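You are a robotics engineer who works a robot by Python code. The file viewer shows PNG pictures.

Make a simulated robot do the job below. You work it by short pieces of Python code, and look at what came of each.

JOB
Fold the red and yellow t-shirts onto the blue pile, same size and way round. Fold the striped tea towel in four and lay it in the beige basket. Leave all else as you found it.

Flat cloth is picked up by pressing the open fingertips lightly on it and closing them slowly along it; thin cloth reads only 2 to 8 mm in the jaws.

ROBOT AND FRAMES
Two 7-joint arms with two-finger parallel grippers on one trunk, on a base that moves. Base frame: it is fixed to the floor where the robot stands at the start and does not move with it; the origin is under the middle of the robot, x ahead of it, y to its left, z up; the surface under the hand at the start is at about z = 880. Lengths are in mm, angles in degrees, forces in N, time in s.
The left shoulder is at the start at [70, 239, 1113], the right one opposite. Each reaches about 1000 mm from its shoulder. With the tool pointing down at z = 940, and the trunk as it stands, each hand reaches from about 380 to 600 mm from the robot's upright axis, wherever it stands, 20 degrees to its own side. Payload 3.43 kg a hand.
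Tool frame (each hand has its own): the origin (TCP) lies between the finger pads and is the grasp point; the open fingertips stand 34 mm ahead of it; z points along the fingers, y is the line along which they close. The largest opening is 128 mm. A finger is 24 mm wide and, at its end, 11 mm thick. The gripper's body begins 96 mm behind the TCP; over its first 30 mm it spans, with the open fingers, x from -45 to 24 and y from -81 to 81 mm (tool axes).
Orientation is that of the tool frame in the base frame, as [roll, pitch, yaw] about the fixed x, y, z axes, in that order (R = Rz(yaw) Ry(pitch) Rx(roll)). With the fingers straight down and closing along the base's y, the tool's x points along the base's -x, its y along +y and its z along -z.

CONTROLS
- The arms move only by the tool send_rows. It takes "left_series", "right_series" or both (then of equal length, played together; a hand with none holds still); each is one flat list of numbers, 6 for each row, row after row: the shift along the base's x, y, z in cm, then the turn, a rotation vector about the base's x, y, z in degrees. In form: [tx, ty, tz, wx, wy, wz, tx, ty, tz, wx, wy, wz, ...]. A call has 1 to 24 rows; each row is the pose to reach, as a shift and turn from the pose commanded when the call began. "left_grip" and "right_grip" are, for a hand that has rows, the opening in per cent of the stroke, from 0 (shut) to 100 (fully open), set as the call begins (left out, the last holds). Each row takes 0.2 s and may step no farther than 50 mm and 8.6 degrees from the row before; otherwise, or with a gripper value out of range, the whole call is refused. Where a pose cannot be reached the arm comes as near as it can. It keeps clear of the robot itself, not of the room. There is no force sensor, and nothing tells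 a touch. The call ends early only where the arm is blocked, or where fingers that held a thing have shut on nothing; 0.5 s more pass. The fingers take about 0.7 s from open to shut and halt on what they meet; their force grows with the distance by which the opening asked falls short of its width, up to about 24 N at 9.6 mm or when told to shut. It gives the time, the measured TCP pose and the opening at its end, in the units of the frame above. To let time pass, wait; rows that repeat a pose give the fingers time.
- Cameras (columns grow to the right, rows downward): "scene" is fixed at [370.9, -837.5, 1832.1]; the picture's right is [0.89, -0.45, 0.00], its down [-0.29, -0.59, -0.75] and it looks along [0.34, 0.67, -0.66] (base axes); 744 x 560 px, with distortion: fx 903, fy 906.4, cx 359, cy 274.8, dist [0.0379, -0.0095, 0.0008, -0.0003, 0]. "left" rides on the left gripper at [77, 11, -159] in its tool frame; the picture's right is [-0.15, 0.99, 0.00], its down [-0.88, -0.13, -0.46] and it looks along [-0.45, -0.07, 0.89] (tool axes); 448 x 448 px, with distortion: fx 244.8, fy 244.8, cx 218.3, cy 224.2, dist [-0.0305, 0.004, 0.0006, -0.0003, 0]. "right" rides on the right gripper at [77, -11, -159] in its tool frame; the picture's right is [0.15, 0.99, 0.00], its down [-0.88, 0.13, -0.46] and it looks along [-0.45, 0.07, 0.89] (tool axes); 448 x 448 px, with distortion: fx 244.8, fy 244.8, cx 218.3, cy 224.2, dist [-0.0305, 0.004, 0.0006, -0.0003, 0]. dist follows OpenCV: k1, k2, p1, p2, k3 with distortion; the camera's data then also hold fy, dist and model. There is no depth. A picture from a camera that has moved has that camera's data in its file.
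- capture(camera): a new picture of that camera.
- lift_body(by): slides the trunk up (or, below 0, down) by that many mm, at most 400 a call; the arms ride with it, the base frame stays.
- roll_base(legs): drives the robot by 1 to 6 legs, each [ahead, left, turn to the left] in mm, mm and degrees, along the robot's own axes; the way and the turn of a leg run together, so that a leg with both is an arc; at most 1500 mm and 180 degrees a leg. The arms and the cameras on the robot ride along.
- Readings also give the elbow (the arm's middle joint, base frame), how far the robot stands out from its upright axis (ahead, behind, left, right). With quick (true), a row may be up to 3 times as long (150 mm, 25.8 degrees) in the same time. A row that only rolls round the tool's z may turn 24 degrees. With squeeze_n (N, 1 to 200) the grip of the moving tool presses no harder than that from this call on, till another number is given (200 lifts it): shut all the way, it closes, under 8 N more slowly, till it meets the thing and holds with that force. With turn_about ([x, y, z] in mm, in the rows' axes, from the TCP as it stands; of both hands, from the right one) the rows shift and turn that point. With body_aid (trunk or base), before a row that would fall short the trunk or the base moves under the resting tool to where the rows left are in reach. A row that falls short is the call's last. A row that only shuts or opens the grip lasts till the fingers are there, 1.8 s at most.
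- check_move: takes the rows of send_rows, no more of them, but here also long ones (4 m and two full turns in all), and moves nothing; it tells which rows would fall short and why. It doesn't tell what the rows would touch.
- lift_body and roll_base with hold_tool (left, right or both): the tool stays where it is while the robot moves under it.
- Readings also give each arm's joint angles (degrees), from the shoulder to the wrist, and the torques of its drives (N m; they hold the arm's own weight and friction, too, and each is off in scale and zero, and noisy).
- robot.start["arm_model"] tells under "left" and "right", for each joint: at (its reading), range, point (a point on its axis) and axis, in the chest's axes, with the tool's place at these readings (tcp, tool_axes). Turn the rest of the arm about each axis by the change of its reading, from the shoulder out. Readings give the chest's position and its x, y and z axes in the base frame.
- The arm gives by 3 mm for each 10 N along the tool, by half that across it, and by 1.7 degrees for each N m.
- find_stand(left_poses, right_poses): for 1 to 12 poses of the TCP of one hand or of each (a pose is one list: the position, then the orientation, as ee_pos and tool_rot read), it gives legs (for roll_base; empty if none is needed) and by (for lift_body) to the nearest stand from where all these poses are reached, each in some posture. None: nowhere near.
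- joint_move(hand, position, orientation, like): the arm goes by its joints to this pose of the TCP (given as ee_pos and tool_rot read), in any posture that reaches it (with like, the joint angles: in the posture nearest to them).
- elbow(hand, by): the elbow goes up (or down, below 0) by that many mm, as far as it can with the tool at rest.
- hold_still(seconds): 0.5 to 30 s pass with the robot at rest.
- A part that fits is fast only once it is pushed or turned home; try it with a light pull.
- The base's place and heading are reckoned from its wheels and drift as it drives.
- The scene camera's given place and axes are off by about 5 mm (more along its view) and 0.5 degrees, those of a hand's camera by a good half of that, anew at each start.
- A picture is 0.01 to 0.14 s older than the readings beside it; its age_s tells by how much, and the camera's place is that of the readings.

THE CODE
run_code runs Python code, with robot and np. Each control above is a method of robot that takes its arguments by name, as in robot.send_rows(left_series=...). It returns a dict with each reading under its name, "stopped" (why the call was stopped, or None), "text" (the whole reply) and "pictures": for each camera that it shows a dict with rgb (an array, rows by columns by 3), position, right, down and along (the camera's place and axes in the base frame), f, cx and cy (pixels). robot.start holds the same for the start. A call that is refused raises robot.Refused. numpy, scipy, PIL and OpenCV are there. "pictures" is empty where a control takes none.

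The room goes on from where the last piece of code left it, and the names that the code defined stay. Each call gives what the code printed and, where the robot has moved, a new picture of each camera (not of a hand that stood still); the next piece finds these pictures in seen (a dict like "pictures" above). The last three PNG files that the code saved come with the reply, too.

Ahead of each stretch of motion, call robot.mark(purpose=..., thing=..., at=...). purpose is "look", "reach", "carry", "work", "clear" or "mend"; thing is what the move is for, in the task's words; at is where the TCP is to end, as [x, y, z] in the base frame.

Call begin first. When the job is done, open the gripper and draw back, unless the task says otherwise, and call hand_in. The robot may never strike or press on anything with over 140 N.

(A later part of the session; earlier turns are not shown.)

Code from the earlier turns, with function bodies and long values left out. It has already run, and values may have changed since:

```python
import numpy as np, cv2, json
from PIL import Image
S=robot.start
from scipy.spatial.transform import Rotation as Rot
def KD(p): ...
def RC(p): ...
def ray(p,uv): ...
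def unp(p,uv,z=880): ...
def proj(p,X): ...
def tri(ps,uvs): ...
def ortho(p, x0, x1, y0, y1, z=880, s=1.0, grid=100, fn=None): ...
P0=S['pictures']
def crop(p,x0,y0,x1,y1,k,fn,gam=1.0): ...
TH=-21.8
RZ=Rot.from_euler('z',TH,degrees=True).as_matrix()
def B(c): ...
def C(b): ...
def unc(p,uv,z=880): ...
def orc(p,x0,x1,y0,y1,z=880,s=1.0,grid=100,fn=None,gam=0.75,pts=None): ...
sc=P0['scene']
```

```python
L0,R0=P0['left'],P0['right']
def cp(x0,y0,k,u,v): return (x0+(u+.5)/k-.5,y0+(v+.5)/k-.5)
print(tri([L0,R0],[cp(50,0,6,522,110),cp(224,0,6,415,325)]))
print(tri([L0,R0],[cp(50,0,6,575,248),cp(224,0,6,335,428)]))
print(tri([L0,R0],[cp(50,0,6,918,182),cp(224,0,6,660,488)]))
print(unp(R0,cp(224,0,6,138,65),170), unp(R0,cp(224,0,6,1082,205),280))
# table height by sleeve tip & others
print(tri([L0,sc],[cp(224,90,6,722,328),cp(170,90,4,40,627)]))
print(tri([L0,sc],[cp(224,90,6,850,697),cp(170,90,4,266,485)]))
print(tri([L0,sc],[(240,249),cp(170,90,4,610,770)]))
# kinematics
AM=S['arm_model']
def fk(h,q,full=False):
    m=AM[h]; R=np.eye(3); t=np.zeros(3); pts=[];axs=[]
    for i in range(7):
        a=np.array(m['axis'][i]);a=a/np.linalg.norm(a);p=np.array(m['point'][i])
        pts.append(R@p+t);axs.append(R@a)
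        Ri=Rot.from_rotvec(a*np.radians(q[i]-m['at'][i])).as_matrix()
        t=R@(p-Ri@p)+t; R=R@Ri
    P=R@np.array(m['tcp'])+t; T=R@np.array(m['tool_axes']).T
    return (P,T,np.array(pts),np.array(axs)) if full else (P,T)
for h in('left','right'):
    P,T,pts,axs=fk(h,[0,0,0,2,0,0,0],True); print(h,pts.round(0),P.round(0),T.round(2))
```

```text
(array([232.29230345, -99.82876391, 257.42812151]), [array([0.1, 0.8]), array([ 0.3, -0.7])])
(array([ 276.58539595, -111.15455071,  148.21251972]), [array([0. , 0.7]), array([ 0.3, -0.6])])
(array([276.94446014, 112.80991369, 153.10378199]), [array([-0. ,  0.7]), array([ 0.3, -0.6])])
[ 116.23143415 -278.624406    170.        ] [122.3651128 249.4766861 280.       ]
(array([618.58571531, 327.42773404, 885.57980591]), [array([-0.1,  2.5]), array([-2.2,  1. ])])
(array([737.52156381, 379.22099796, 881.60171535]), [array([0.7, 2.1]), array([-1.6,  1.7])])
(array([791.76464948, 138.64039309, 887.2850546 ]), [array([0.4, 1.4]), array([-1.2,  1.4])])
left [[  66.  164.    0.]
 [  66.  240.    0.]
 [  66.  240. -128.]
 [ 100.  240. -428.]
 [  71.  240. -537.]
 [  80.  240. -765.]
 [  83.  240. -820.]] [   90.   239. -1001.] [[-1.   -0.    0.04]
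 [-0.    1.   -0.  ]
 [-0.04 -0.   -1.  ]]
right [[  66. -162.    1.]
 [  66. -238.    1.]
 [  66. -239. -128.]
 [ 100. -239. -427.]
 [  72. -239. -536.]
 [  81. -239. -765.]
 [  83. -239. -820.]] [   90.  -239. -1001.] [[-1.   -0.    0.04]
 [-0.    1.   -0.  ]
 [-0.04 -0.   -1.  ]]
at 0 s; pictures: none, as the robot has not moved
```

```python
from scipy.optimize import least_squares
R00=np.diag([-1.,1,-1])
def ori(yaw=0,fwd=0,left=0):
    # counter frame: yaw about Z first, then fingers tilt forward (+X) by fwd and to +Y by left (rotation vector)
    return Rot.from_rotvec(np.radians([left,-fwd,0])).as_matrix()@Rot.from_euler('z',yaw,degrees=True).as_matrix()@R00
def ik(h,P,T,q0,w=0.02):
    rg=np.array(AM[h]['range']); lo=rg[:,0]+3; hi=rg[:,1]-3
    q0=np.clip(q0,lo+.1,hi-.1)
    def f(q):
        p,t=fk(h,q); return np.r_[p-P,Rot.from_matrix(t@T.T).as_rotvec()*300,w*(q-q0)]
    r=least_squares(f,q0,bounds=(lo,hi),max_nfev=60)
    e=f(r.x); return r.x,np.linalg.norm(e[:3]),np.degrees(np.linalg.norm(e[3:6])/300)
def ikc(h,Pc,Tc,base,q0,zc=1112):
    Rb=Rot.from_euler('z',base[2],degrees=True).as_matrix()
    return ik(h,Rb.T@(np.array(Pc,float)-[base[0],base[1],zc])-[5,0,0],Rb.T@Tc,np.array(q0,float))
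qL=S['left_joint angles'];qR=S['right_joint angles']
for base in [(150,780,0),(160,800,0)]:
  for h,q,P,T in [('right',qR,(975,625,914),ori(90)),('right',qR,(975,625,914),ori(33)),('right',qR,(950,600,914),ori(90)),('right',qR,(975,625,914),ori(0,15)),('left',qL,(885,940,914),ori(-90)),('left',qL,(885,940,914),ori(90)),('left',qL,(535,915,914),ori(-90)),('right',qR,(485,585,914),ori(90))]:
    r=ikc(h,P,T,base,q); print(base,h,P,r[0].round(0),round(r[1],1),round(r[2],1))
orc(sc,-600,700,-300,2500,z=0,s=0.5,fn='o1.png')
```

```text
(150, 780, 0) right (975, 625, 914) [ 119.   14. -144.   96. -101.   37. -169.] 94.4 33.1
(150, 780, 0) right (975, 625, 914) [  94.   17.  -93.   56.  -90.   88. -169.] 33.0 7.2
(150, 780, 0) right (950, 600, 914) [ 120.   17. -144.  100. -102.   38. -169.] 91.3 31.8
(150, 780, 0) right (975, 625, 914) [ 103.   17. -115.   59.  -78.   67. -140.] 0.0 0.0
(150, 780, 0) left (885, 940, 914) [  99.   22. -103.   69.  101.  -85.  -45.] 0.0 0.0
(150, 780, 0) left (885, 940, 914) [ 106.   20. -116.   69.  111.  -78.  133.] 0.0 0.0
(150, 780, 0) left (535, 915, 914) [104.  36. -99. 140.  97. -81.  12.] 0.0 0.0
(150, 780, 0) right (485, 585, 914) [  73.   40.  -60.  141.  -78.  112. -169.] 36.1 5.5
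(160, 800, 0) right (975, 625, 914) [ 119.   17. -144.   98. -102.   38. -169.] 93.7 32.7
(160, 800, 0) right (975, 625, 914) [  94.   19.  -92.   58.  -90.   88. -169.] 30.5 6.8
(160, 800, 0) right (950, 600, 914) [ 120.   19. -144.  102. -103.   39. -169.] 91.1 31.6
(160, 800, 0) right (975, 625, 914) [ 103.   20. -115.   63.  -79.   67. -139.] 0.0 0.0
(160, 800, 0) left (885, 940, 914) [  99.   22. -102.   71.  101.  -85.  -42.] 0.0 0.0
(160, 800, 0) left (885, 940, 914) [ 106.   19. -116.   71.  112.  -77.  136.] 0.0 0.0
(160, 800, 0) left (535, 915, 914) [104.  33. -98. 141.  97. -81.  17.] 0.0 0.0
(160, 800, 0) right (485, 585, 914) [  73.   42.  -60.  141.  -76.  112. -169.] 44.1 7.1
at 0 s; pictures: o1.png
```

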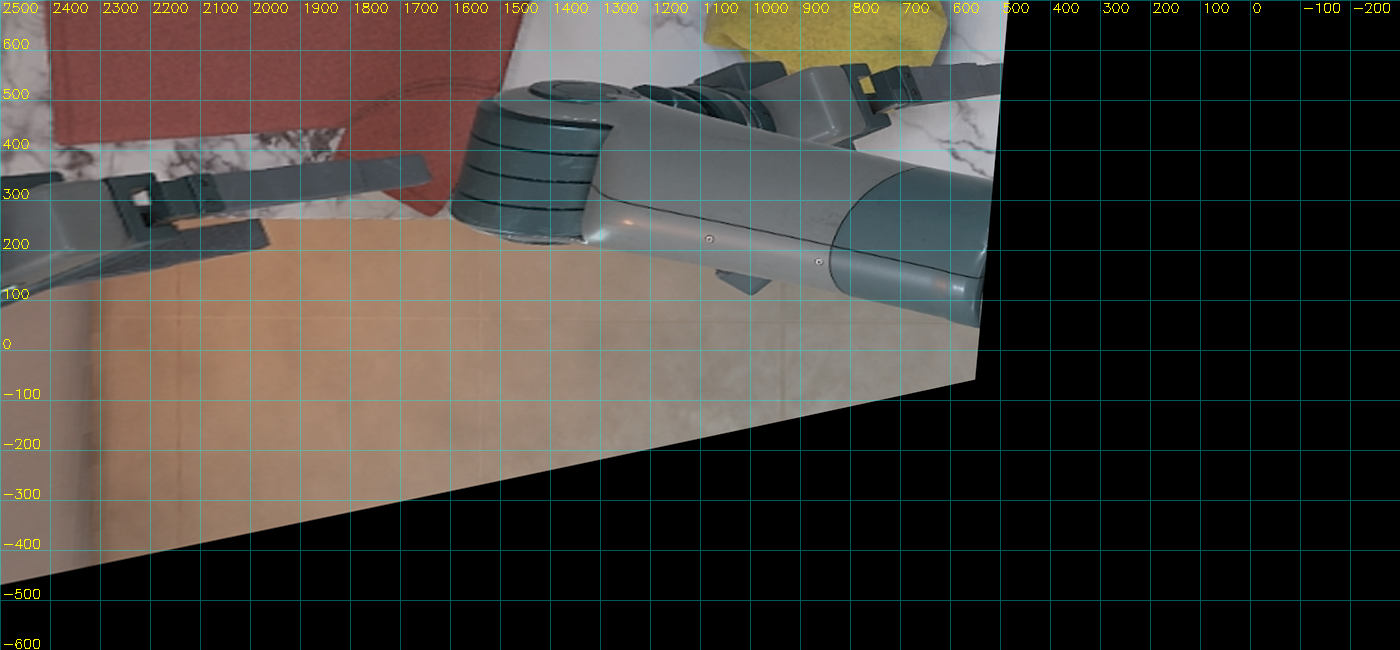

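```python
ST={'r':S}
CMD={}
def rotof(r,h): return Rot.from_euler('xyz',r[h+'_tool_rot'],degrees=True).as_matrix()
def meas(h,r=None):
    r=r or ST['r']; return C(r[h+'_ee_pos']), RZ.T@rotof(r,h)
def basepose(r=None):
    r=r or ST['r']; x,y,a=r['robot x, y, heading']; c=C([x,y,0]); return np.array([c[0],c[1],a-TH])
def sync(hs=('left','right')):
    for h in hs: CMD[h]=meas(h)
def show(r=None):
    r=r or ST['r']
    print('t',r['time'],'stopped',r['stopped'],'base',basepose(r).round(1),'chest z',r['chest position'][2])
    for h in('left','right'):
        p,T=meas(h,r); print(' ',h,p.round(1),'zdir',T[:,2].round(2),'ydir',T[:,1].round(2),'gap',r[h+'_finger_gap'],'q',np.round(r[h+'_joint angles']).astype(int).tolist(),'err',(p-CMD[h][0]).round(1) if h in CMD else '')
def leg_to(X,Y,A=0,fr=None):
    b=basepose() if fr is None else np.array(fr,float); d=np.array([X,Y])-b[:2]; a=np.radians(b[2]); th=np.radians(A-b[2])
    d=np.array([[np.cos(a),np.sin(a)],[-np.sin(a),np.cos(a)]])@d
    if abs(th)>1e-4:
        V=np.array([[np.sin(th),-(1-np.cos(th))],[1-np.cos(th),np.sin(th)]])/th; d=np.linalg.solve(V,d)
    return [float(d[0]),float(d[1]),float(np.degrees(th))]
def drive(X,Y,A=0,**k):
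    r=robot.roll_base(legs=[leg_to(X,Y,A)],**k); ST['r']=r; sync(); show(); return r
def mark(p,t,at): robot.mark(purpose=p,thing=t,at=[float(v) for v in B(at)])
sync()
print(leg_to(90,750))
mark('reach','red t-shirt',(485,580,914))
r=drive(90,750)
print(r['text'])
```

```text
[233.454985323706, 721.0739847268196, -21.7]
t 4.3 stopped None base [9.610e+01 7.464e+02 5.000e-01] chest z 1112.4
  left [ 692.6  877.1 1135.1] zdir [-0.  0. -1.] ydir [-0.01  1.    0.  ] gap 128.0 q [122, 26, -99, 89, 118, -97, 62] err [0. 0. 0.]
  right [ 592.6  428.8 1117.7] zdir [-0.  0. -1.] ydir [-0.01  1.    0.  ] gap 128.0 q [135, 55, -110, 111, -61, 98, -127] err [0. 0. 0.]
time: 4.3
left_ee_pos: [968.8, 557.2, 1135.1]
left_tool_rot: [179.9, -0.1, 158.5]
left_finger_gap: 128.0
left_joint angles: [121.9, 26.4, -98.6, 88.6, 118.2, -96.7, 61.6]
left_joint torques: [22.44, -1.2, 6.77, -2.5, -0.04, 0.05, -0.12]
left_elbow: [897.0, 887.0, 1319.0]
right_ee_pos: [709.5, 178.1, 1117.7]
right_tool_rot: [179.9, -0.1, 158.6]
right_finger_gap: 128.0
right_joint angles: [135.0, 55.1, -110.5, 110.8, -60.8, 97.6, -126.9]
right_joint torques: [17.83, -9.83, 8.51, -2.07, -0.2, -0.36, -0.24]
right_elbow: [409.0, 31.0, 1296.0]
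trunk travel left (down, up): [-593.0, 347.0]
robot x, y, heading: [366.4, 657.3, -21.3]
stands out: [650.0, 300.0, 480.0, 660.0]
chest position: [371.0, 660.3, 1112.4]
chest axes: [[0.9309, -0.3653, -0.0036], [0.3653, 0.9309, 0.0015], [0.0028, -0.0027, 1.0]]
at 4 s; pictures: scene, right, left
```

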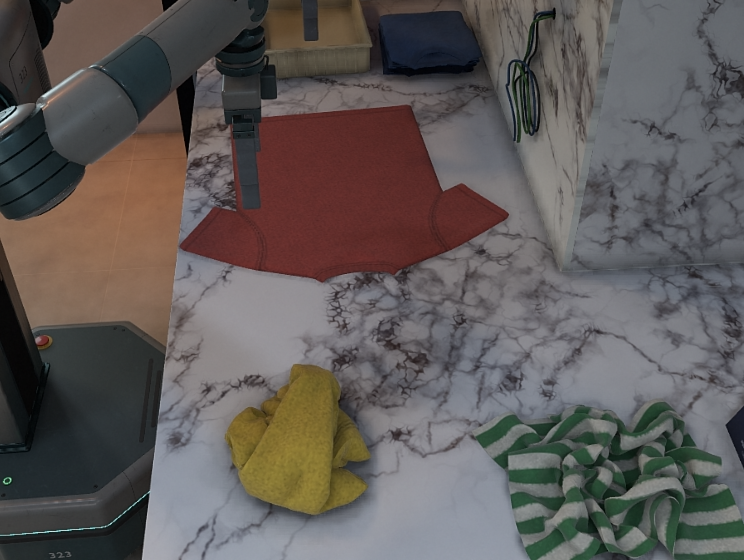

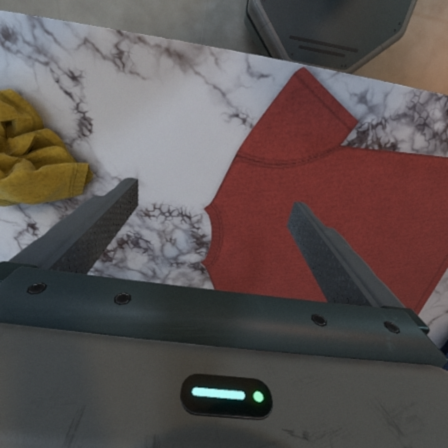

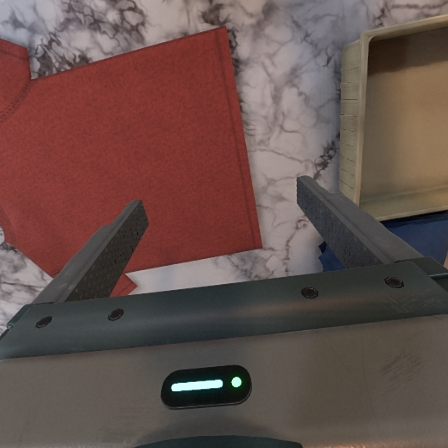

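```python
np.set_printoptions(suppress=True,linewidth=160)
P1=dict(seen)
orc(P1['left'],400,1100,400,1450,s=1.3,fn='o1.png')
orc(P1['right'],400,1100,0,1050,s=1.3,fn='o2.png')
orc(P1['scene'],400,1100,0,1050,s=1.3,fn='o3.png')
```

```text
at 4 s; pictures: o1.png, o2.png, o3.png
```

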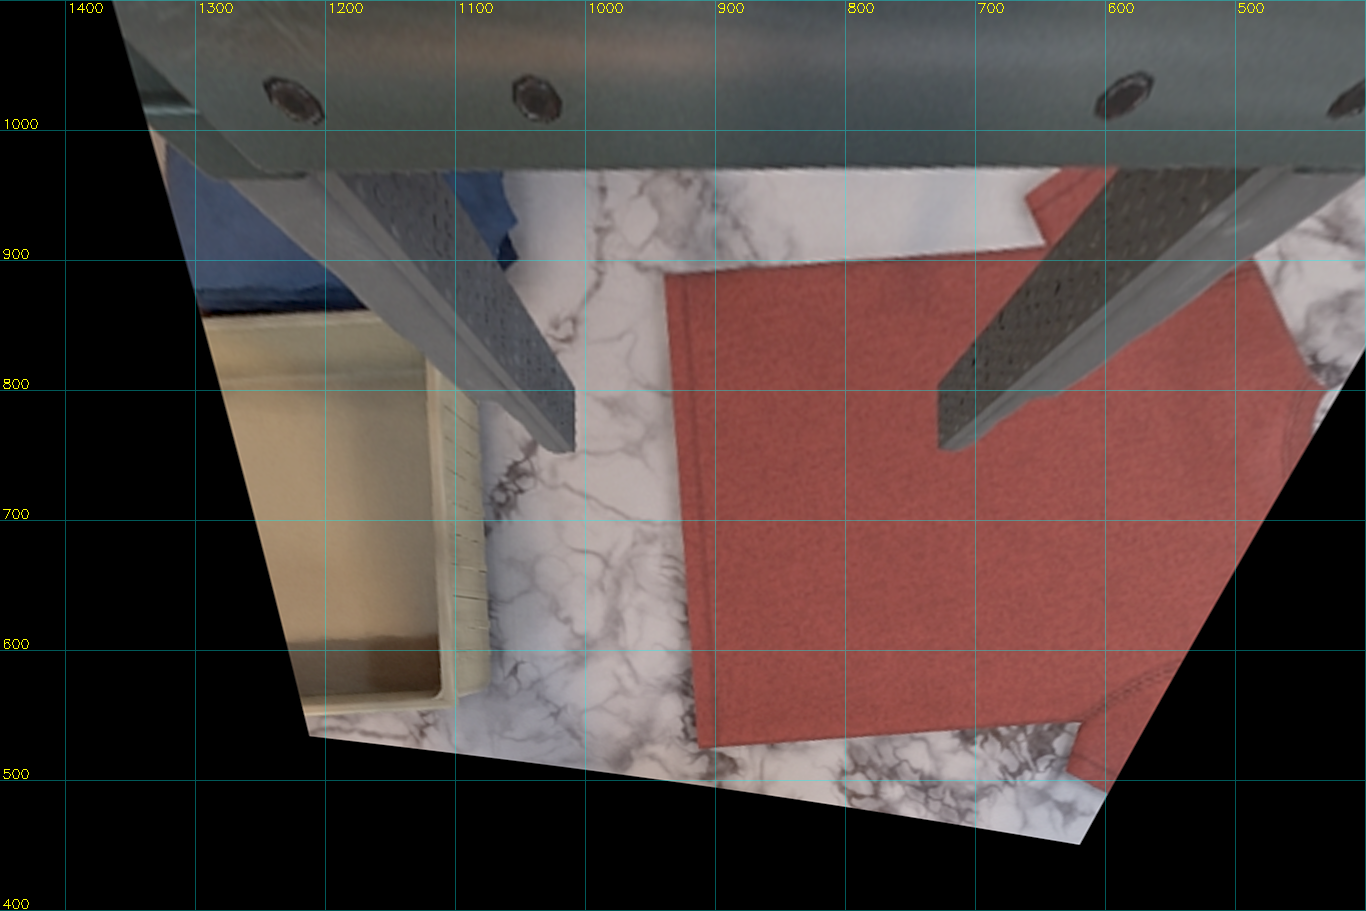

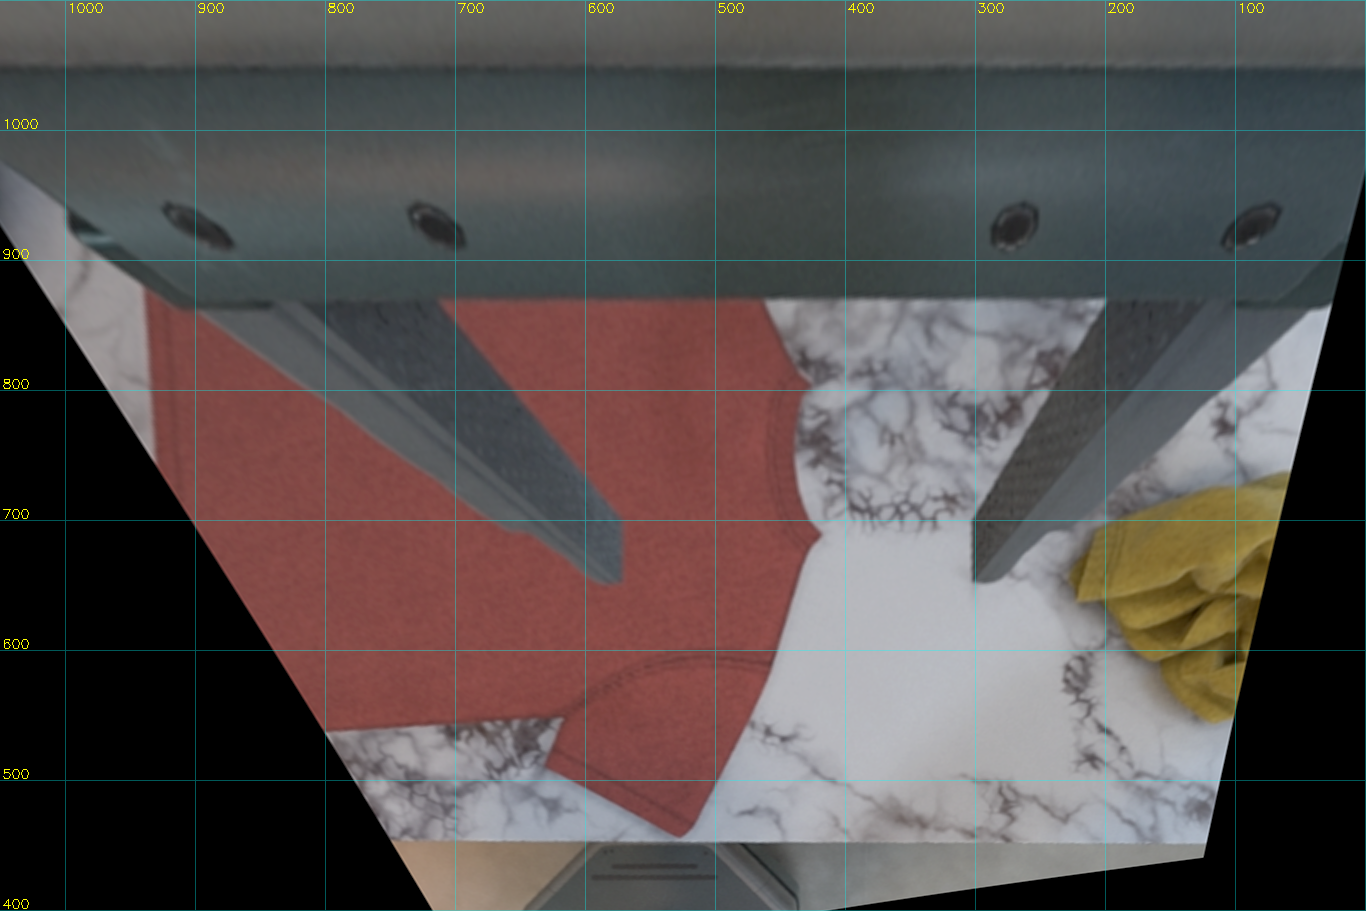

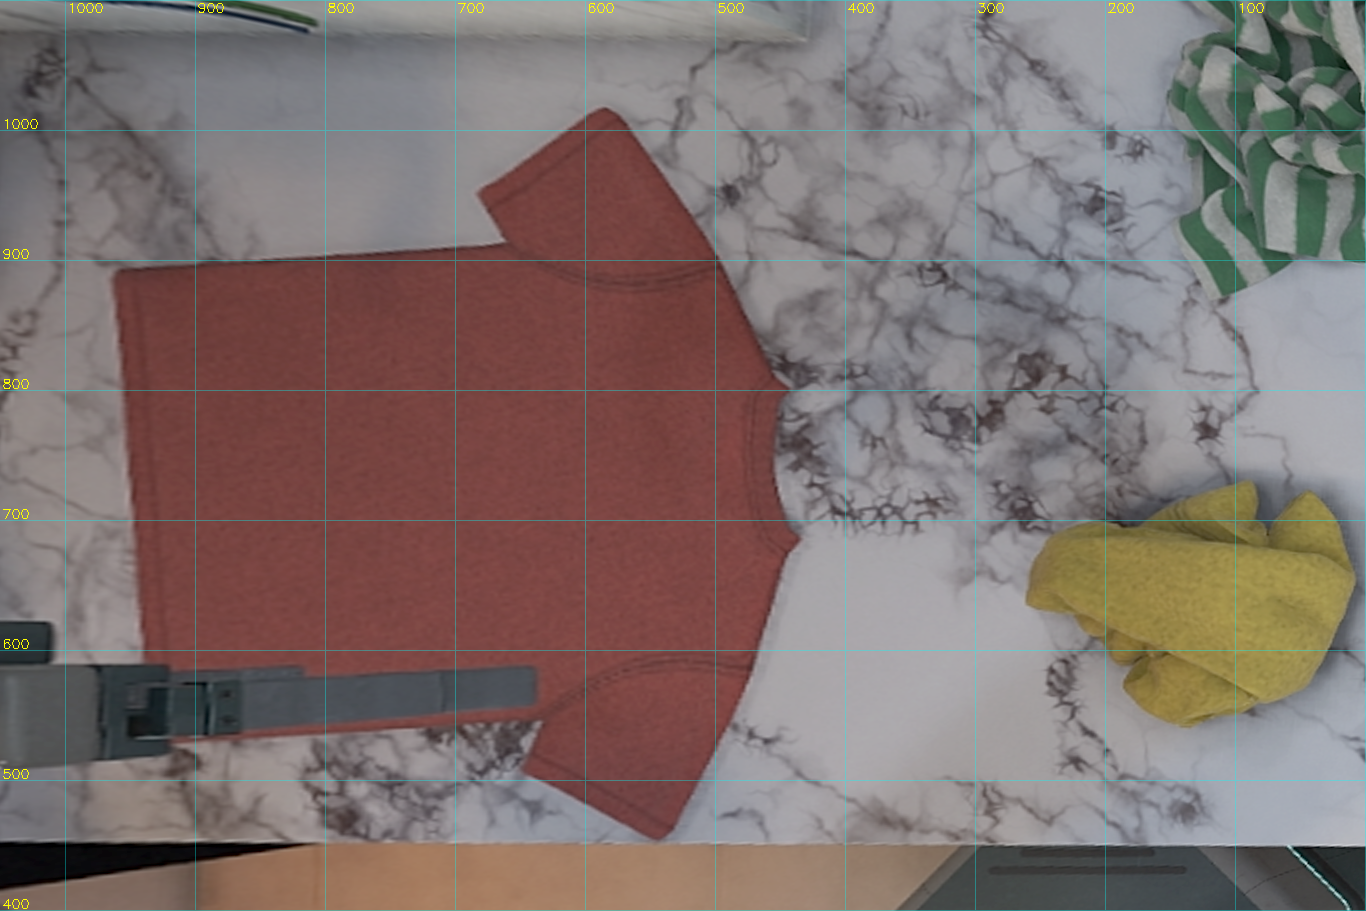

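```python
def valid_mask(p,cam,x0,x1,y0,y1,z,s):
    m=np.full(p['rgb'].shape,255,np.uint8)
    if cam!='scene':
        m[255:]=0
    q=dict(p);q['rgb']=m
    return orc(q,x0,x1,y0,y1,z,s,0,gam=1)[...,0]>250
def match(pa,ca,pb,cb,z=880,reg=(440,1100,-170,1450),hw=26,sr=30,step=22,thr=0.72):
    x0,x1,y0,y1=reg
    def prep(p):
        im=orc(p,x0,x1,y0,y1,z,1,0,gam=1).astype(np.float32)
        g=np.log(im.mean(2)+10); sat=(im.max(2)-im.min(2))/(im.max(2)+1)
        return cv2.GaussianBlur(g,(0,0),1.6)-cv2.GaussianBlur(g,(0,0),9), sat, im.mean(2)
    A,sa,ga=prep(pa);Bm,sb,gb=prep(pb)
    ma=valid_mask(pa,ca,x0,x1,y0,y1,z,1)&(sa<0.3);mb=valid_mask(pb,cb,x0,x1,y0,y1,z,1)
    out=[]
    for r in range(hw+2,A.shape[0]-hw-2,step):
        for c in range(hw+sr,A.shape[1]-hw-sr,step):
            if ma[r-hw:r+hw+1,c-hw:c+hw+1].mean()<0.99 or not mb[r,c]: continue
            t=A[r-hw:r+hw+1,c-hw:c+hw+1]
            if t.std()<0.025: continue
            r0=max(0,r-hw-sr)
            res=cv2.matchTemplate(Bm[r0:r+hw+sr+1,c-hw-sr:c+hw+sr+1],t,cv2.TM_CCOEFF_NORMED)
            i,j=np.unravel_index(res.argmax(),res.shape)
            if res[i,j]<thr or i in(0,res.shape[0]-1) or j in(0,res.shape[1]-1): continue
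            di=0.5*(res[i-1,j]-res[i+1,j])/(res[i-1,j]-2*res[i,j]+res[i+1,j]);dj=0.5*(res[i,j-1]-res[i,j+1])/(res[i,j-1]-2*res[i,j]+res[i,j+1])
            out.append([x1-r,y1-c,x1-(r0+i+di+hw),y1-(c-sr+j+dj),res[i,j]])
    return np.array(out).reshape(-1,5)
OBS=[]
def addobs(p,cam,stand,ref):
    m=match(p,cam,ref,'scene')
    if len(m)==0: print('none');return
    d=m[:,2:4]-m[:,:2]; md=np.median(d,0); ok=np.linalg.norm(d-md,axis=1)<9; m=m[ok]
    ua=proj(p,B(np.c_[m[:,:2],np.full(len(m),880)]));ub=proj(ref,B(np.c_[m[:,2:4],np.full(len(m),880)]))
    OBS.append((p,cam,stand,ua,ub)); print(cam,stand,len(m),md.round(1),d[ok].std(0).round(1))
addobs(P0['left'],'left',0,P1['scene']);addobs(P0['right'],'right',0,P1['scene'])
addobs(P1['left'],'left',1,P0['scene']);addobs(P1['right'],'right',1,P1['scene'])
def corr(p,x):
    q=dict(p); M=RC(p); Rm=Rot.from_rotvec(np.radians(x[3:6])).as_matrix()
    q['position']=np.array(p['position'])+M.T@x[:3]; M2=Rm.T@M
    q['right'],q['down'],q['along']=M2; return q
def bundle(zprior=(880,6)):
    ns=max(o[2] for o in OBS)
    def f(x):
        sc_=corr(sc,x[:6]); z=x[18]; res=[]
        for p,cam,st,ua,ub in OBS:
            q=corr(p,x[6:12] if cam=='left' else x[12:18])
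            a=unc(q,ua,z).reshape(-1,3)[:,:2]; b=unc(sc_,ub,z).reshape(-1,3)[:,:2]
            if st>0:
                d=x[19+3*(st-1):22+3*(st-1)]; a=a+d[:2]+np.radians(d[2])*np.c_[-(a[:,1]-750),a[:,0]-700]
            res.append(((a-b)/max(1.0,np.sqrt(len(a))/6)).ravel())
        pr=np.r_[x[:6]/[4,4,6,.4,.4,.4],x[6:12]/[2,2,3,.25,.25,.25],x[12:18]/[2,2,3,.25,.25,.25],(z-zprior[0])/zprior[1],x[19:]/np.tile([8,8,.6],ns)]
        return np.r_[np.concatenate(res),pr]
    x=np.zeros(19+3*ns);x[18]=880
    r=least_squares(f,x,loss='soft_l1'); J=r.jac; sd=np.sqrt(np.diag(np.linalg.inv(J.T@J)))
    print('scene',r.x[:6].round(2),'\nleft',r.x[6:12].round(2),'\nright',r.x[12:18].round(2),'\nz',r.x[18].round(1),sd[18].round(1),'drift',r.x[19:].round(2),'rms',np.sqrt(np.mean(r.fun**2)).round(2))
    return r.x
XC=bundle()
```

```text
left 0 69 [5.4 6.4] [0.4 0.8]
right 0 36 [1.7 8.9] [0.9 1. ]
left 1 56 [ 3.8 15. ] [0.7 1.5]
right 1 84 [-1.9 12.7] [1.  1.1]
scene [ 1.69 -1.97 -5.88 -0.4  -0.2   0.41] 
left [-2.05  0.25  0.82 -0.04 -0.13  0.14] 
right [ 3.27 -0.43  0.78  0.12  0.08 -0.2 ] 
z 880.5 2.9 drift [-1.89 -1.19 -0.44] rms 0.57
at 4 s; pictures: none, as the robot has not moved
```

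```python
DR=XC[19:22].copy()   # told->true drift (dx,dy,deg about (700,750))
def cal(p,cam):
    if cam=='left': return corr(p,XC[6:12])
    if cam=='right': return corr(p,XC[12:18])
    q=corr(p,XC[:6]); Rd=Rot.from_euler('z',-DR[2],degrees=True).as_matrix(); c0=np.array([700,750,0.])
    q['position']=B(Rd@(C(q['position'])-c0-[DR[0],DR[1],0])+c0)
    for k in('right','down','along'): q[k]=Rd@q[k]
    return q
def cam(c,src=None): return cal((src or seen)[c],c)
s_=cam('scene',P0)
RED={n:unc(s_,uv,883) for n,uv in dict(hemN=(230.5,120.5),hemF=(410.5,105),pitF=(443,191.5),slF1=(462,183.5),slF2=(509,214.5),neckF=(394.5,274.5),neckN=(322,282.5),slN2=(179.5,247),slN1=(218,207.5),pitN=(236.5,211)).items()}
for n in RED: print(n,RED[n].round(0))
print(unc(cam('left',P1),[(224,27),(261,247),(30,79)],883).round(0))
print(unc(cam('right',P1),[(303,67),(358,120),(341,145),(205,208)],883).round(0))
# blue pile & basket by triangulation
l_=cam('left',P1)
crop(P1['left'],300,0,448,290,4,'c1.png',0.7)
crop(P0['scene'],230,0,490,90,5,'c2.png',0.6)
```

```text
hemN [528. 911. 883.]
hemF [889. 938. 883.]
pitF [911. 642. 883.]
slF1 [949. 663. 883.]
slF2 [1015.  566.  883.]
neckF [802. 429. 883.]
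neckN [686. 420. 883.]
slN2 [455. 528. 883.]
slN1 [515. 630. 883.]
pitN [547. 617. 883.]
[[528. 908. 883.]
 [886. 934. 883.]
 [545. 617. 883.]]
[[455. 529. 883.]
 [507. 632. 883.]
 [546. 619. 883.]
 [685. 424. 883.]]
at 4 s; pictures: c1.png, c2.png
```

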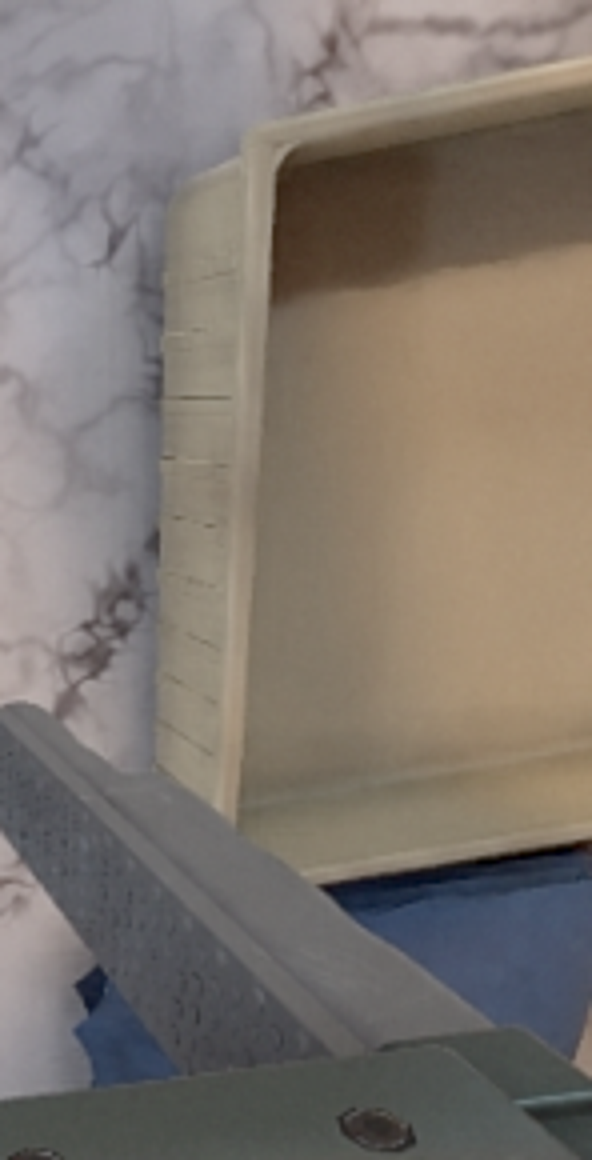

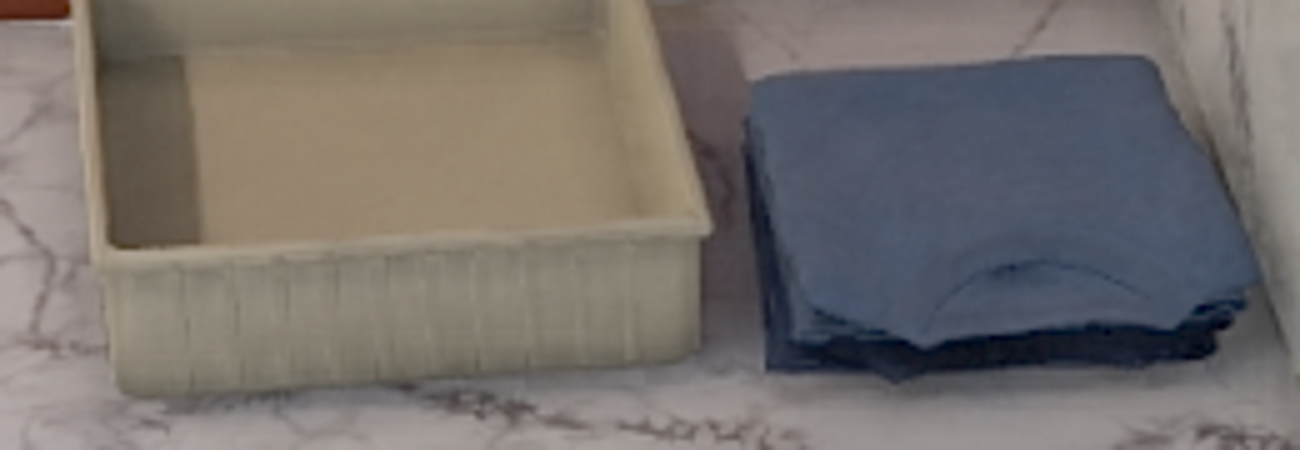

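```python
def tric(ps,uvs):
    X,e=tri(ps,uvs); return C(X).round(1),e
print('basket rim corner',tric([l_,s_],[cp(300,0,4,244,135),cp(230,0,5,98,265)]))
print('blue neck top',tric([l_,s_],[cp(300,0,4,75,1032),cp(230,0,5,922,348)]))
print('blue neck low',tric([l_,s_],[cp(300,0,4,75,987),cp(230,0,5,900,381)]))
for z in(905,915): print(z,unc(s_,[cp(230,0,5,*u) for u in[(748,80),(1152,57),(1260,280),(800,303),(922,348),(1175,328),(1030,262)]],z).round(0).tolist())
print(unc(s_,[cp(230,0,5,*u) for u in[(98,265),(712,228),(650,0),(72,0)]],950).round(0).tolist())
print(unc(s_,[cp(230,0,5,*u) for u in[(103,62),(608,30)]],884).round(0).tolist())
print('wall',unc(s_,[(562,270),(462,5),(744,263)]).round(0).tolist())
for uv in [(553,12),(517,141),(533,135),(510,62)]:
    d=C(ray(s_,uv)[0]);o=C(s_['position'])
    print('cable',[(o+d*(X-o[0])/d[0]).round(0).tolist() for X in(1068,1040)])
```

```text
basket rim corner (array([ 569. , 1061. ,  948.8]), [array([-0. ,  0.1]), array([-0.,  0.])])
blue neck top (array([ 908.6, 1037.8,  908.1]), [array([-0.3, -0.6]), array([ 0.4, -0.4])])
blue neck low (array([ 899.5, 1045.8,  887.3]), [array([0.1, 0.3]), array([-0.2,  0.3])])
905 [[859.0, 1294.0, 905.0], [1047.0, 1300.0, 905.0], [1059.0, 1086.0, 905.0], [861.0, 1085.0, 905.0], [908.0, 1042.0, 905.0], [1016.0, 1049.0, 905.0], [963.0, 1111.0, 905.0]]
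915 [[857.0, 1274.0, 915.0], [1043.0, 1279.0, 915.0], [1055.0, 1068.0, 915.0], [859.0, 1066.0, 915.0], [906.0, 1024.0, 915.0], [1012.0, 1030.0, 915.0], [960.0, 1092.0, 915.0]]
[[569.0, 1059.0, 950.0], [822.0, 1068.0, 950.0], [814.0, 1284.0, 950.0], [555.0, 1308.0, 950.0]]
[[562.0, 1384.0, 884.0], [802.0, 1397.0, 884.0]]
wall [[1071.0, 420.0, 880.0], [1067.0, 1383.0, 880.0], [1364.0, 412.0, 880.0]]
cable [[1068.0, 656.0, 1205.0], [1040.0, 565.0, 1250.0]]
cable [[1068.0, 764.0, 900.0], [1040.0, 665.0, 966.0]]
cable [[1068.0, 669.0, 974.0], [1040.0, 577.0, 1035.0]]
cable [[1068.0, 881.0, 1000.0], [1040.0, 774.0, 1059.0]]
at 4 s; pictures: none, as the robot has not moved
```

```python
from scipy.spatial.transform import Slerp
from scipy.interpolate import PchipInterpolator
ZT=880.0
def tipP(tip,T): return np.array(tip,float)-34*T[:,2]     # TCP for a fingertip point
def tipof(h,cmd=True):
    p,T=CMD[h] if cmd else meas(h); return p+34*T[:,2]
def gp(mm): return float(np.clip(mm/128*100,0,100))
def plan(ways,v=200,w=38,n=None,ease=True):
    # ways: {hand:[(tip,T),...]} same length; smooth path of fingertip points -> list of (TCP,T) per row
    hs=list(ways); W={h:[(tipof(h),CMD[h][1])]+[(np.array(p,float),T) for p,T in ways[h]] for h in hs}
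    m=len(W[hs[0]]); dt=[]
    for i in range(m-1):
        dt.append(max(1e-3,max(max(np.linalg.norm(W[h][i+1][0]-W[h][i][0])/(v[i] if np.ndim(v) else v),np.degrees(Rot.from_matrix(W[h][i+1][1]@W[h][i][1].T).magnitude())/w) for h in hs)))
    t=np.r_[0,np.cumsum(dt)]
    N=n or max(1,int(np.ceil(t[-1]/0.2)))
    while True:
        s=np.arange(N+1)/N
        if ease and N>3:
            a=np.minimum(np.minimum(np.arange(N)+1,N-np.arange(N))/2.0,1); s=np.r_[0,np.cumsum(a)]/a.sum()
        ts=np.clip(s*t[-1],0,t[-1]); out={};ok=True
        for h in hs:
            P=PchipInterpolator(t,np.array([q[0] for q in W[h]]))(ts); Rr=Slerp(t,Rot.from_matrix(np.array([q[1] for q in W[h]])))(ts)
            M=Rr.as_matrix(); P=P-34*M[:,:,2]
            if np.linalg.norm(np.diff(P,axis=0),axis=1).max()>48.5 or np.degrees((Rr[1:]*Rr[:-1].inv()).magnitude()).max()>8.45: ok=False
            out[h]=[(P[i],M[i]) for i in range(1,N+1)]
        if ok: return out
        N+=1
def series(h,rows):
    p0,T0=CMD[h]; s=[]
    for p,T in rows: s+=list(B(p-p0)/10)+list(B(Rot.from_matrix(T@T0.T).as_rotvec(degrees=True)))
    return [float(x) for x in s]
def check(pl):
    k={}
    for h,rows in pl.items():
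        idx=np.unique(np.linspace(0,len(rows)-1,min(24,len(rows))).round().astype(int)); k[h+'_series']=series(h,[rows[i] for i in idx])
    r=robot.check_move(**k); print(r['text'][:900]); return r
def run(pl,grip=None,quiet=False,**kw):
    hs=list(pl); N=len(pl[hs[0]]); i=0; nch=int(np.ceil(N/24)); per=int(np.ceil(N/nch))
    while i<N:
        k={h+'_series':series(h,pl[h][i:i+per]) for h in hs}
        if grip is not None and i==0:
            for h in hs:
                g=grip.get(h) if isinstance(grip,dict) else grip
                if g is not None: k[h+'_grip']=gp(g)
        r=robot.send_rows(**k,**kw); ST['r']=r
        for h in hs: CMD[h]=pl[h][min(i+per,N)-1]
        i+=per
        if r['stopped']:
            print('STOPPED',r['stopped']); show(); sync(hs); return r
    if not quiet: show()
    return r
def go(ways,grip=None,v=200,w=38,n=None,quiet=False,**kw): return run(plan(ways,v,w,n),grip,quiet,**kw)
def grip(hs,mm,quiet=False,**kw):
    return run({h:[CMD[h]] for h in hs},mm,quiet,**kw)
O=np.array([744,424.5,0]); ev=np.array([-0.072,0.9974,0]); eu=np.array([0.9974,0.072,0]); ang=4.1
def UV(u,v,z=0): return O+u*eu+v*ev+[0,0,ZT+z]
TL=ori(-90+ang); TR=ori(-90+ang)
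gL=UV(-153,482); gR=UV(-248,130); print(gL,gR)
pl=plan({'left':[(gL+[0,0,35],TL)],'right':[(gR+[0,0,35],TR)]})
print(len(pl['left'])); r=check(pl)
```

```text
[556.6938 894.2308 880.    ] [487.2848 536.306  880.    ]
12
every row is in reach
at 4 s; pictures: scene
```

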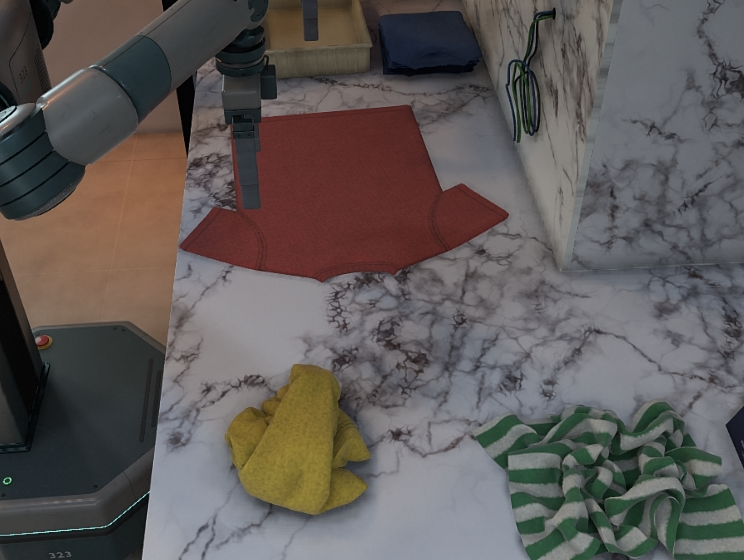

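```python
mark('reach','red t-shirt',gR+[0,0,34])
r=run(pl,grip=36)
```

```text
t 8.0 stopped None base [ 96.1 746.5   0.5] chest z 1113.2
  left [555.8 896.5 949.3] zdir [-0.  0. -1.] ydir [1.   0.07 0.  ] gap 35.6 q [104, 38, -94, 127, 102, -87, 2] err [-0.9  2.3  0.3]
  right [487.  538.4 949.8] zdir [-0. -0. -1.] ydir [ 1.    0.07 -0.  ] gap 35.8 q [132, 45, -125, 141, -74, 67, -10] err [-0.3  2.   0.8]
at 8 s; pictures: scene, right, left
```

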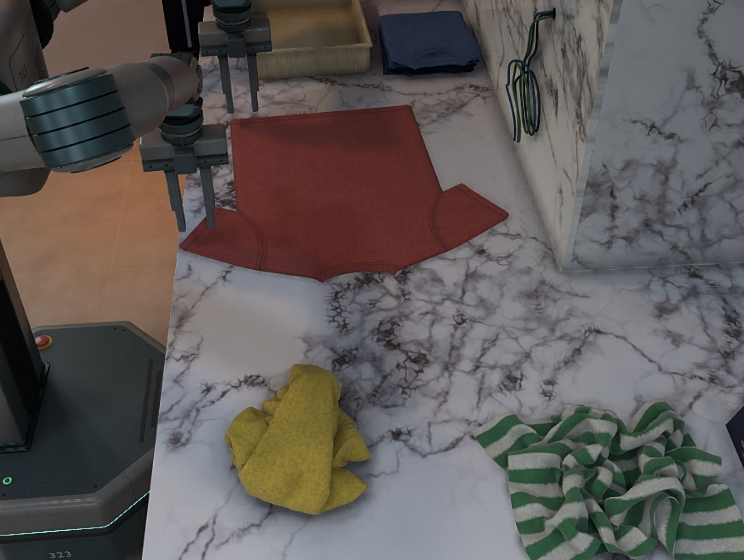

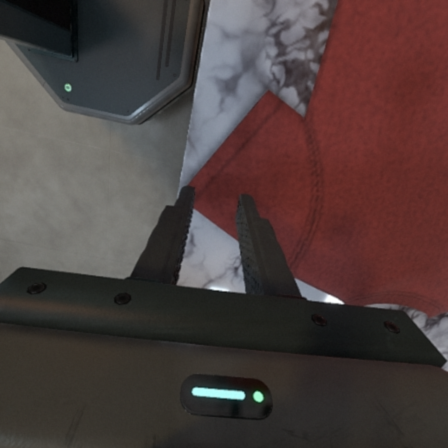

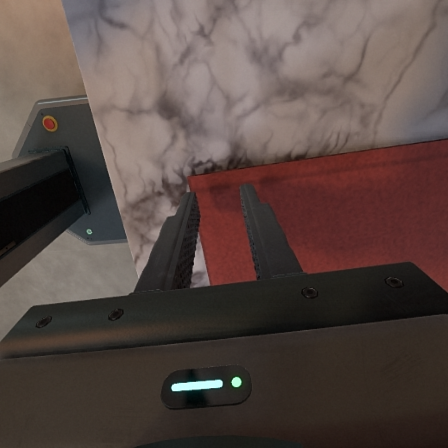

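```python
def foot(tip,T,gap):
    out=[]
    for sg in(1,-1):
        out.append(np.array([tip+T[:,0]*a+T[:,1]*sg*b for a,b in[(12,gap/2),(12,gap/2+11),(-12,gap/2+11),(-12,gap/2)]]))
    return out
def overlay(p,polys,fn,box=None,k=3,gam=0.7):
    im=((p['rgb']/255.)**gam*255).astype(np.uint8); im=cv2.resize(im,None,fx=k,fy=k,interpolation=cv2.INTER_CUBIC)
    for q in polys:
        uv=(proj(p,B(np.array(q,float).reshape(-1,3)))+.5)*k-.5
        if len(uv)==1: cv2.circle(im,tuple(int(x) for x in uv[0]),4,(0,255,255),-1)
        else: cv2.polylines(im,[uv.round().astype(np.int32)],True,(0,255,255),1)
    if box: im=im[box[1]*k:box[3]*k,box[0]*k:box[2]*k]
    if fn: Image.fromarray(im).save(fn)
    return im
ims=[]
for h in('left','right'):
    t=tipof(h,False);T=meas(h)[1]; t2=t.copy();t2[2]=883
    ims.append(overlay(cam(h),foot(t,T,36)+foot(t2,T,36),None,(140,130,300,280),4))
Image.fromarray(np.hstack(ims)).save('c1.png')
print(ST['r']['left_joint torques'],ST['r']['right_joint torques'])
```

```text
[20.7, -1.44, 8.04, -1.46, 0.04, 0.09, 0.2] [17.68, -6.23, 6.99, -0.6, -0.17, -0.32, -0.2]
at 8 s; pictures: c1.png
```

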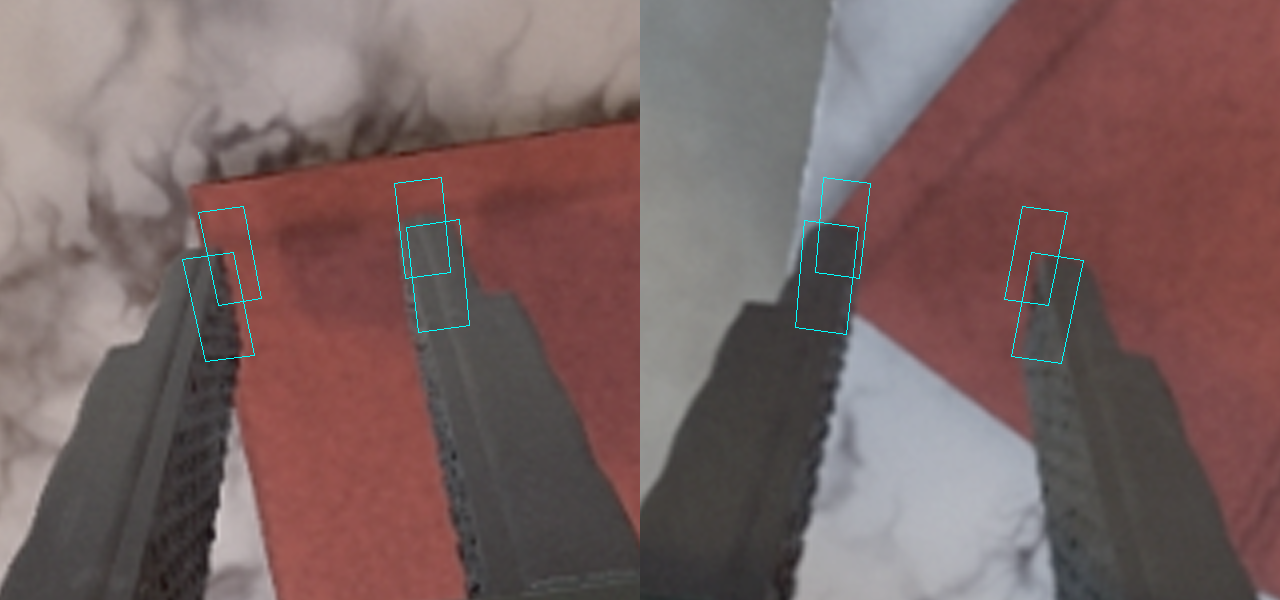

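```python
gR=gR+[2,-8,0]
r=go({'left':[(gL+[0,0,0.5],TL)],'right':[(gR+[0,0,0.5],TR)]},v=60)
print(r['left_joint torques'],r['right_joint torques'])
```

```text
t 9.3 stopped None base [ 96.1 746.5   0.5] chest z 1112.6
  left [555.8 895.7 916.4] zdir [ 0.  0. -1.] ydir [1.   0.07 0.  ] gap 35.6 q [101, 38, -96, 128, 97, -85, 3] err [-0.9  1.4  1.9]
  right [488.4 530.4 916.5] zdir [-0. -0. -1.] ydir [ 1.    0.08 -0.  ] gap 35.8 q [126, 47, -125, 142, -81, 67, -8] err [-0.8  2.1  2. ]
[18.35, -2.21, 5.33, -0.56, 0.01, 0.28, 0.05] [16.99, -4.83, 6.17, 0.3, -0.24, -0.26, -0.22]
at 9 s; pictures: scene, right, left
```

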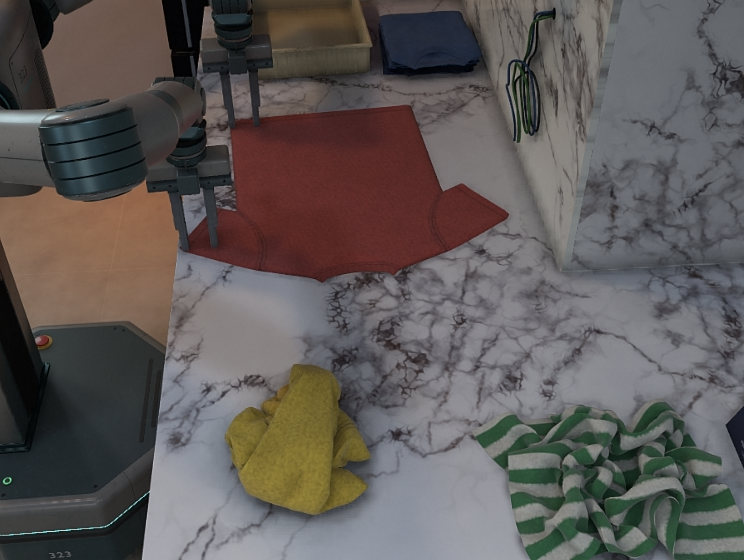

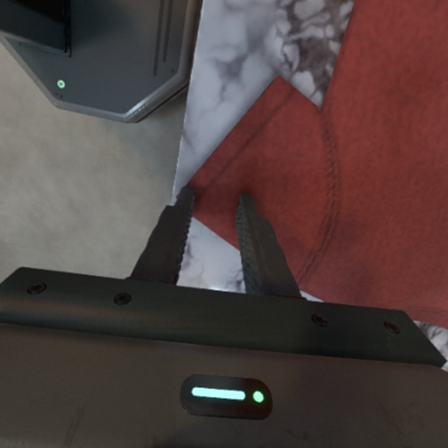

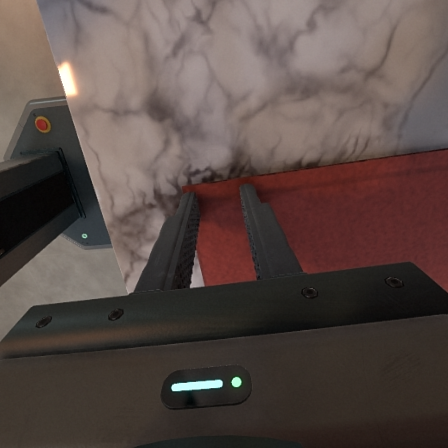

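```python
r=run({h:[(CMD[h][0]-[0,0,1.0],CMD[h][1])] for h in('left','right')},grip=0,squeeze_n=6)
print(r['text'][:300])
print(r['left_joint torques'],r['right_joint torques'])
```

```text
t 10.7 stopped None base [ 96.1 746.5   0.5] chest z 1112.5
  left [556.3 895.6 916.2] zdir [ 0.  0. -1.] ydir [1.   0.07 0.  ] gap 16.3 q [101, 38, -96, 128, 97, -85, 3] err [-0.4  1.4  2.7]
  right [488.5 530.1 916.3] zdir [-0.    0.01 -1.  ] ydir [1.   0.07 0.  ] gap 19.4 q [126, 47, -125, 142, -81, 67, -8] err [-0.8  1.8  2.8]
time: 10.7
left_ee_pos: [849.1, 625.0, 916.2]
left_tool_rot: [179.8, -0.1, 72.2]
left_finger_gap: 16.3
left_joint angles: [101.2, 37.6, -96.4, 128.0, 97.0, -85.1, 3.2]
left_joint torques: [16.94, -1.73, 5.68, 0.25, 0.13, 0.25, 0.13]
left_elbow: [935.0, 951.0, 1179.0]
right_ee_pos: [650.4, 310.8, 916
[16.94, -1.73, 5.68, 0.25, 0.13, 0.25, 0.13] [16.75, -4.94, 5.72, 0.81, -0.14, -0.24, -0.22]
at 11 s; pictures: scene, right, left
```

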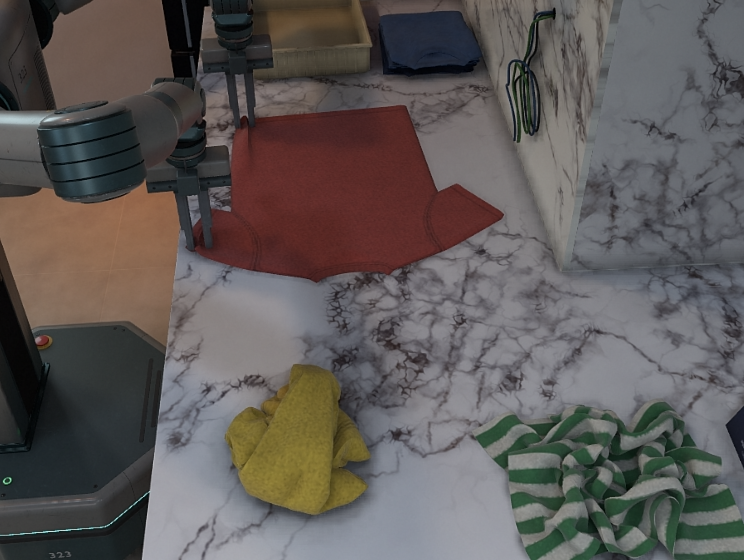

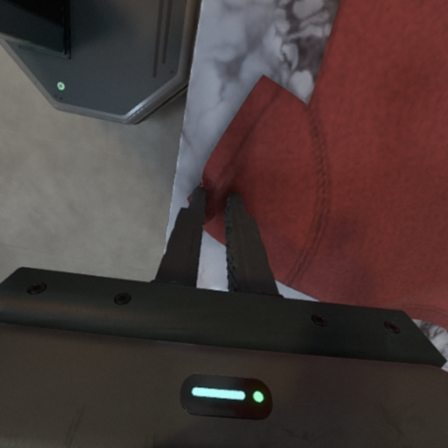

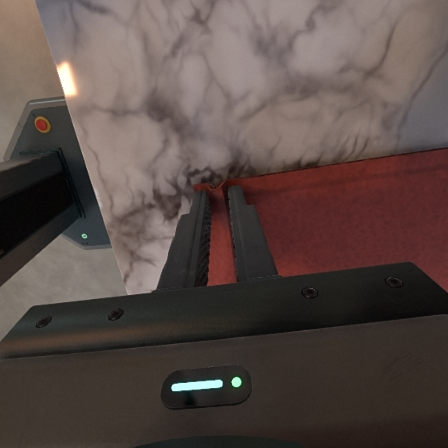

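```python
r=run({h:[CMD[h]] for h in('left','right')},grip=0,squeeze_n=200)
ims=[overlay(cam(h),[],None,(140,130,300,280),4) for h in('left','right')]
```

```text
t 12.2 stopped None base [ 96.1 746.5   0.5] chest z 1112.5
  left [556.3 895.8 916.4] zdir [ 0.  0. -1.] ydir [1.   0.07 0.  ] gap 3.7 q [101, 38, -96, 128, 97, -85, 3] err [-0.4  1.5  2.9]
  right [488.5 530.1 916.4] zdir [ 0.  0. -1.] ydir [1.   0.07 0.  ] gap 4.1 q [126, 47, -125, 142, -81, 67, -8] err [-0.8  1.8  2.9]
at 12 s; pictures: scene, right, left
```

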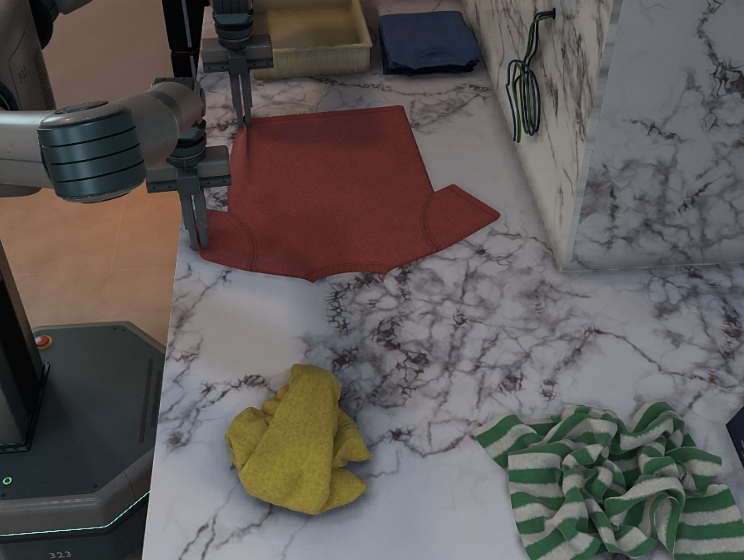

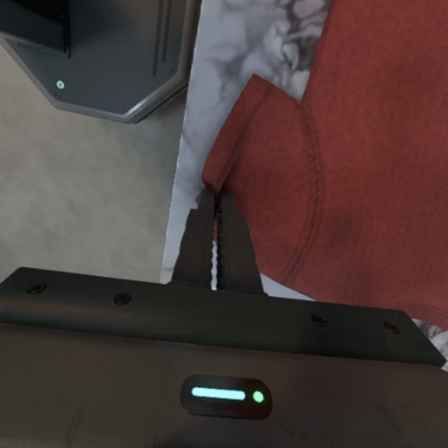

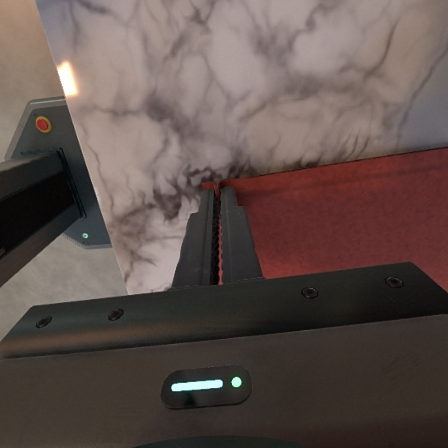

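```python
def tips(fn='c1.png',box=(140,130,300,280),k=4,hs=('left','right')):
    Image.fromarray(np.hstack([overlay(cam(h),[],None,box,k,0.6) for h in hs])).save(fn)
tips()
orc(cam('scene'),400,1100,300,1050,z=883,s=1.3,fn='o1.png');
```

```text
at 12 s; pictures: c1.png, o1.png
```

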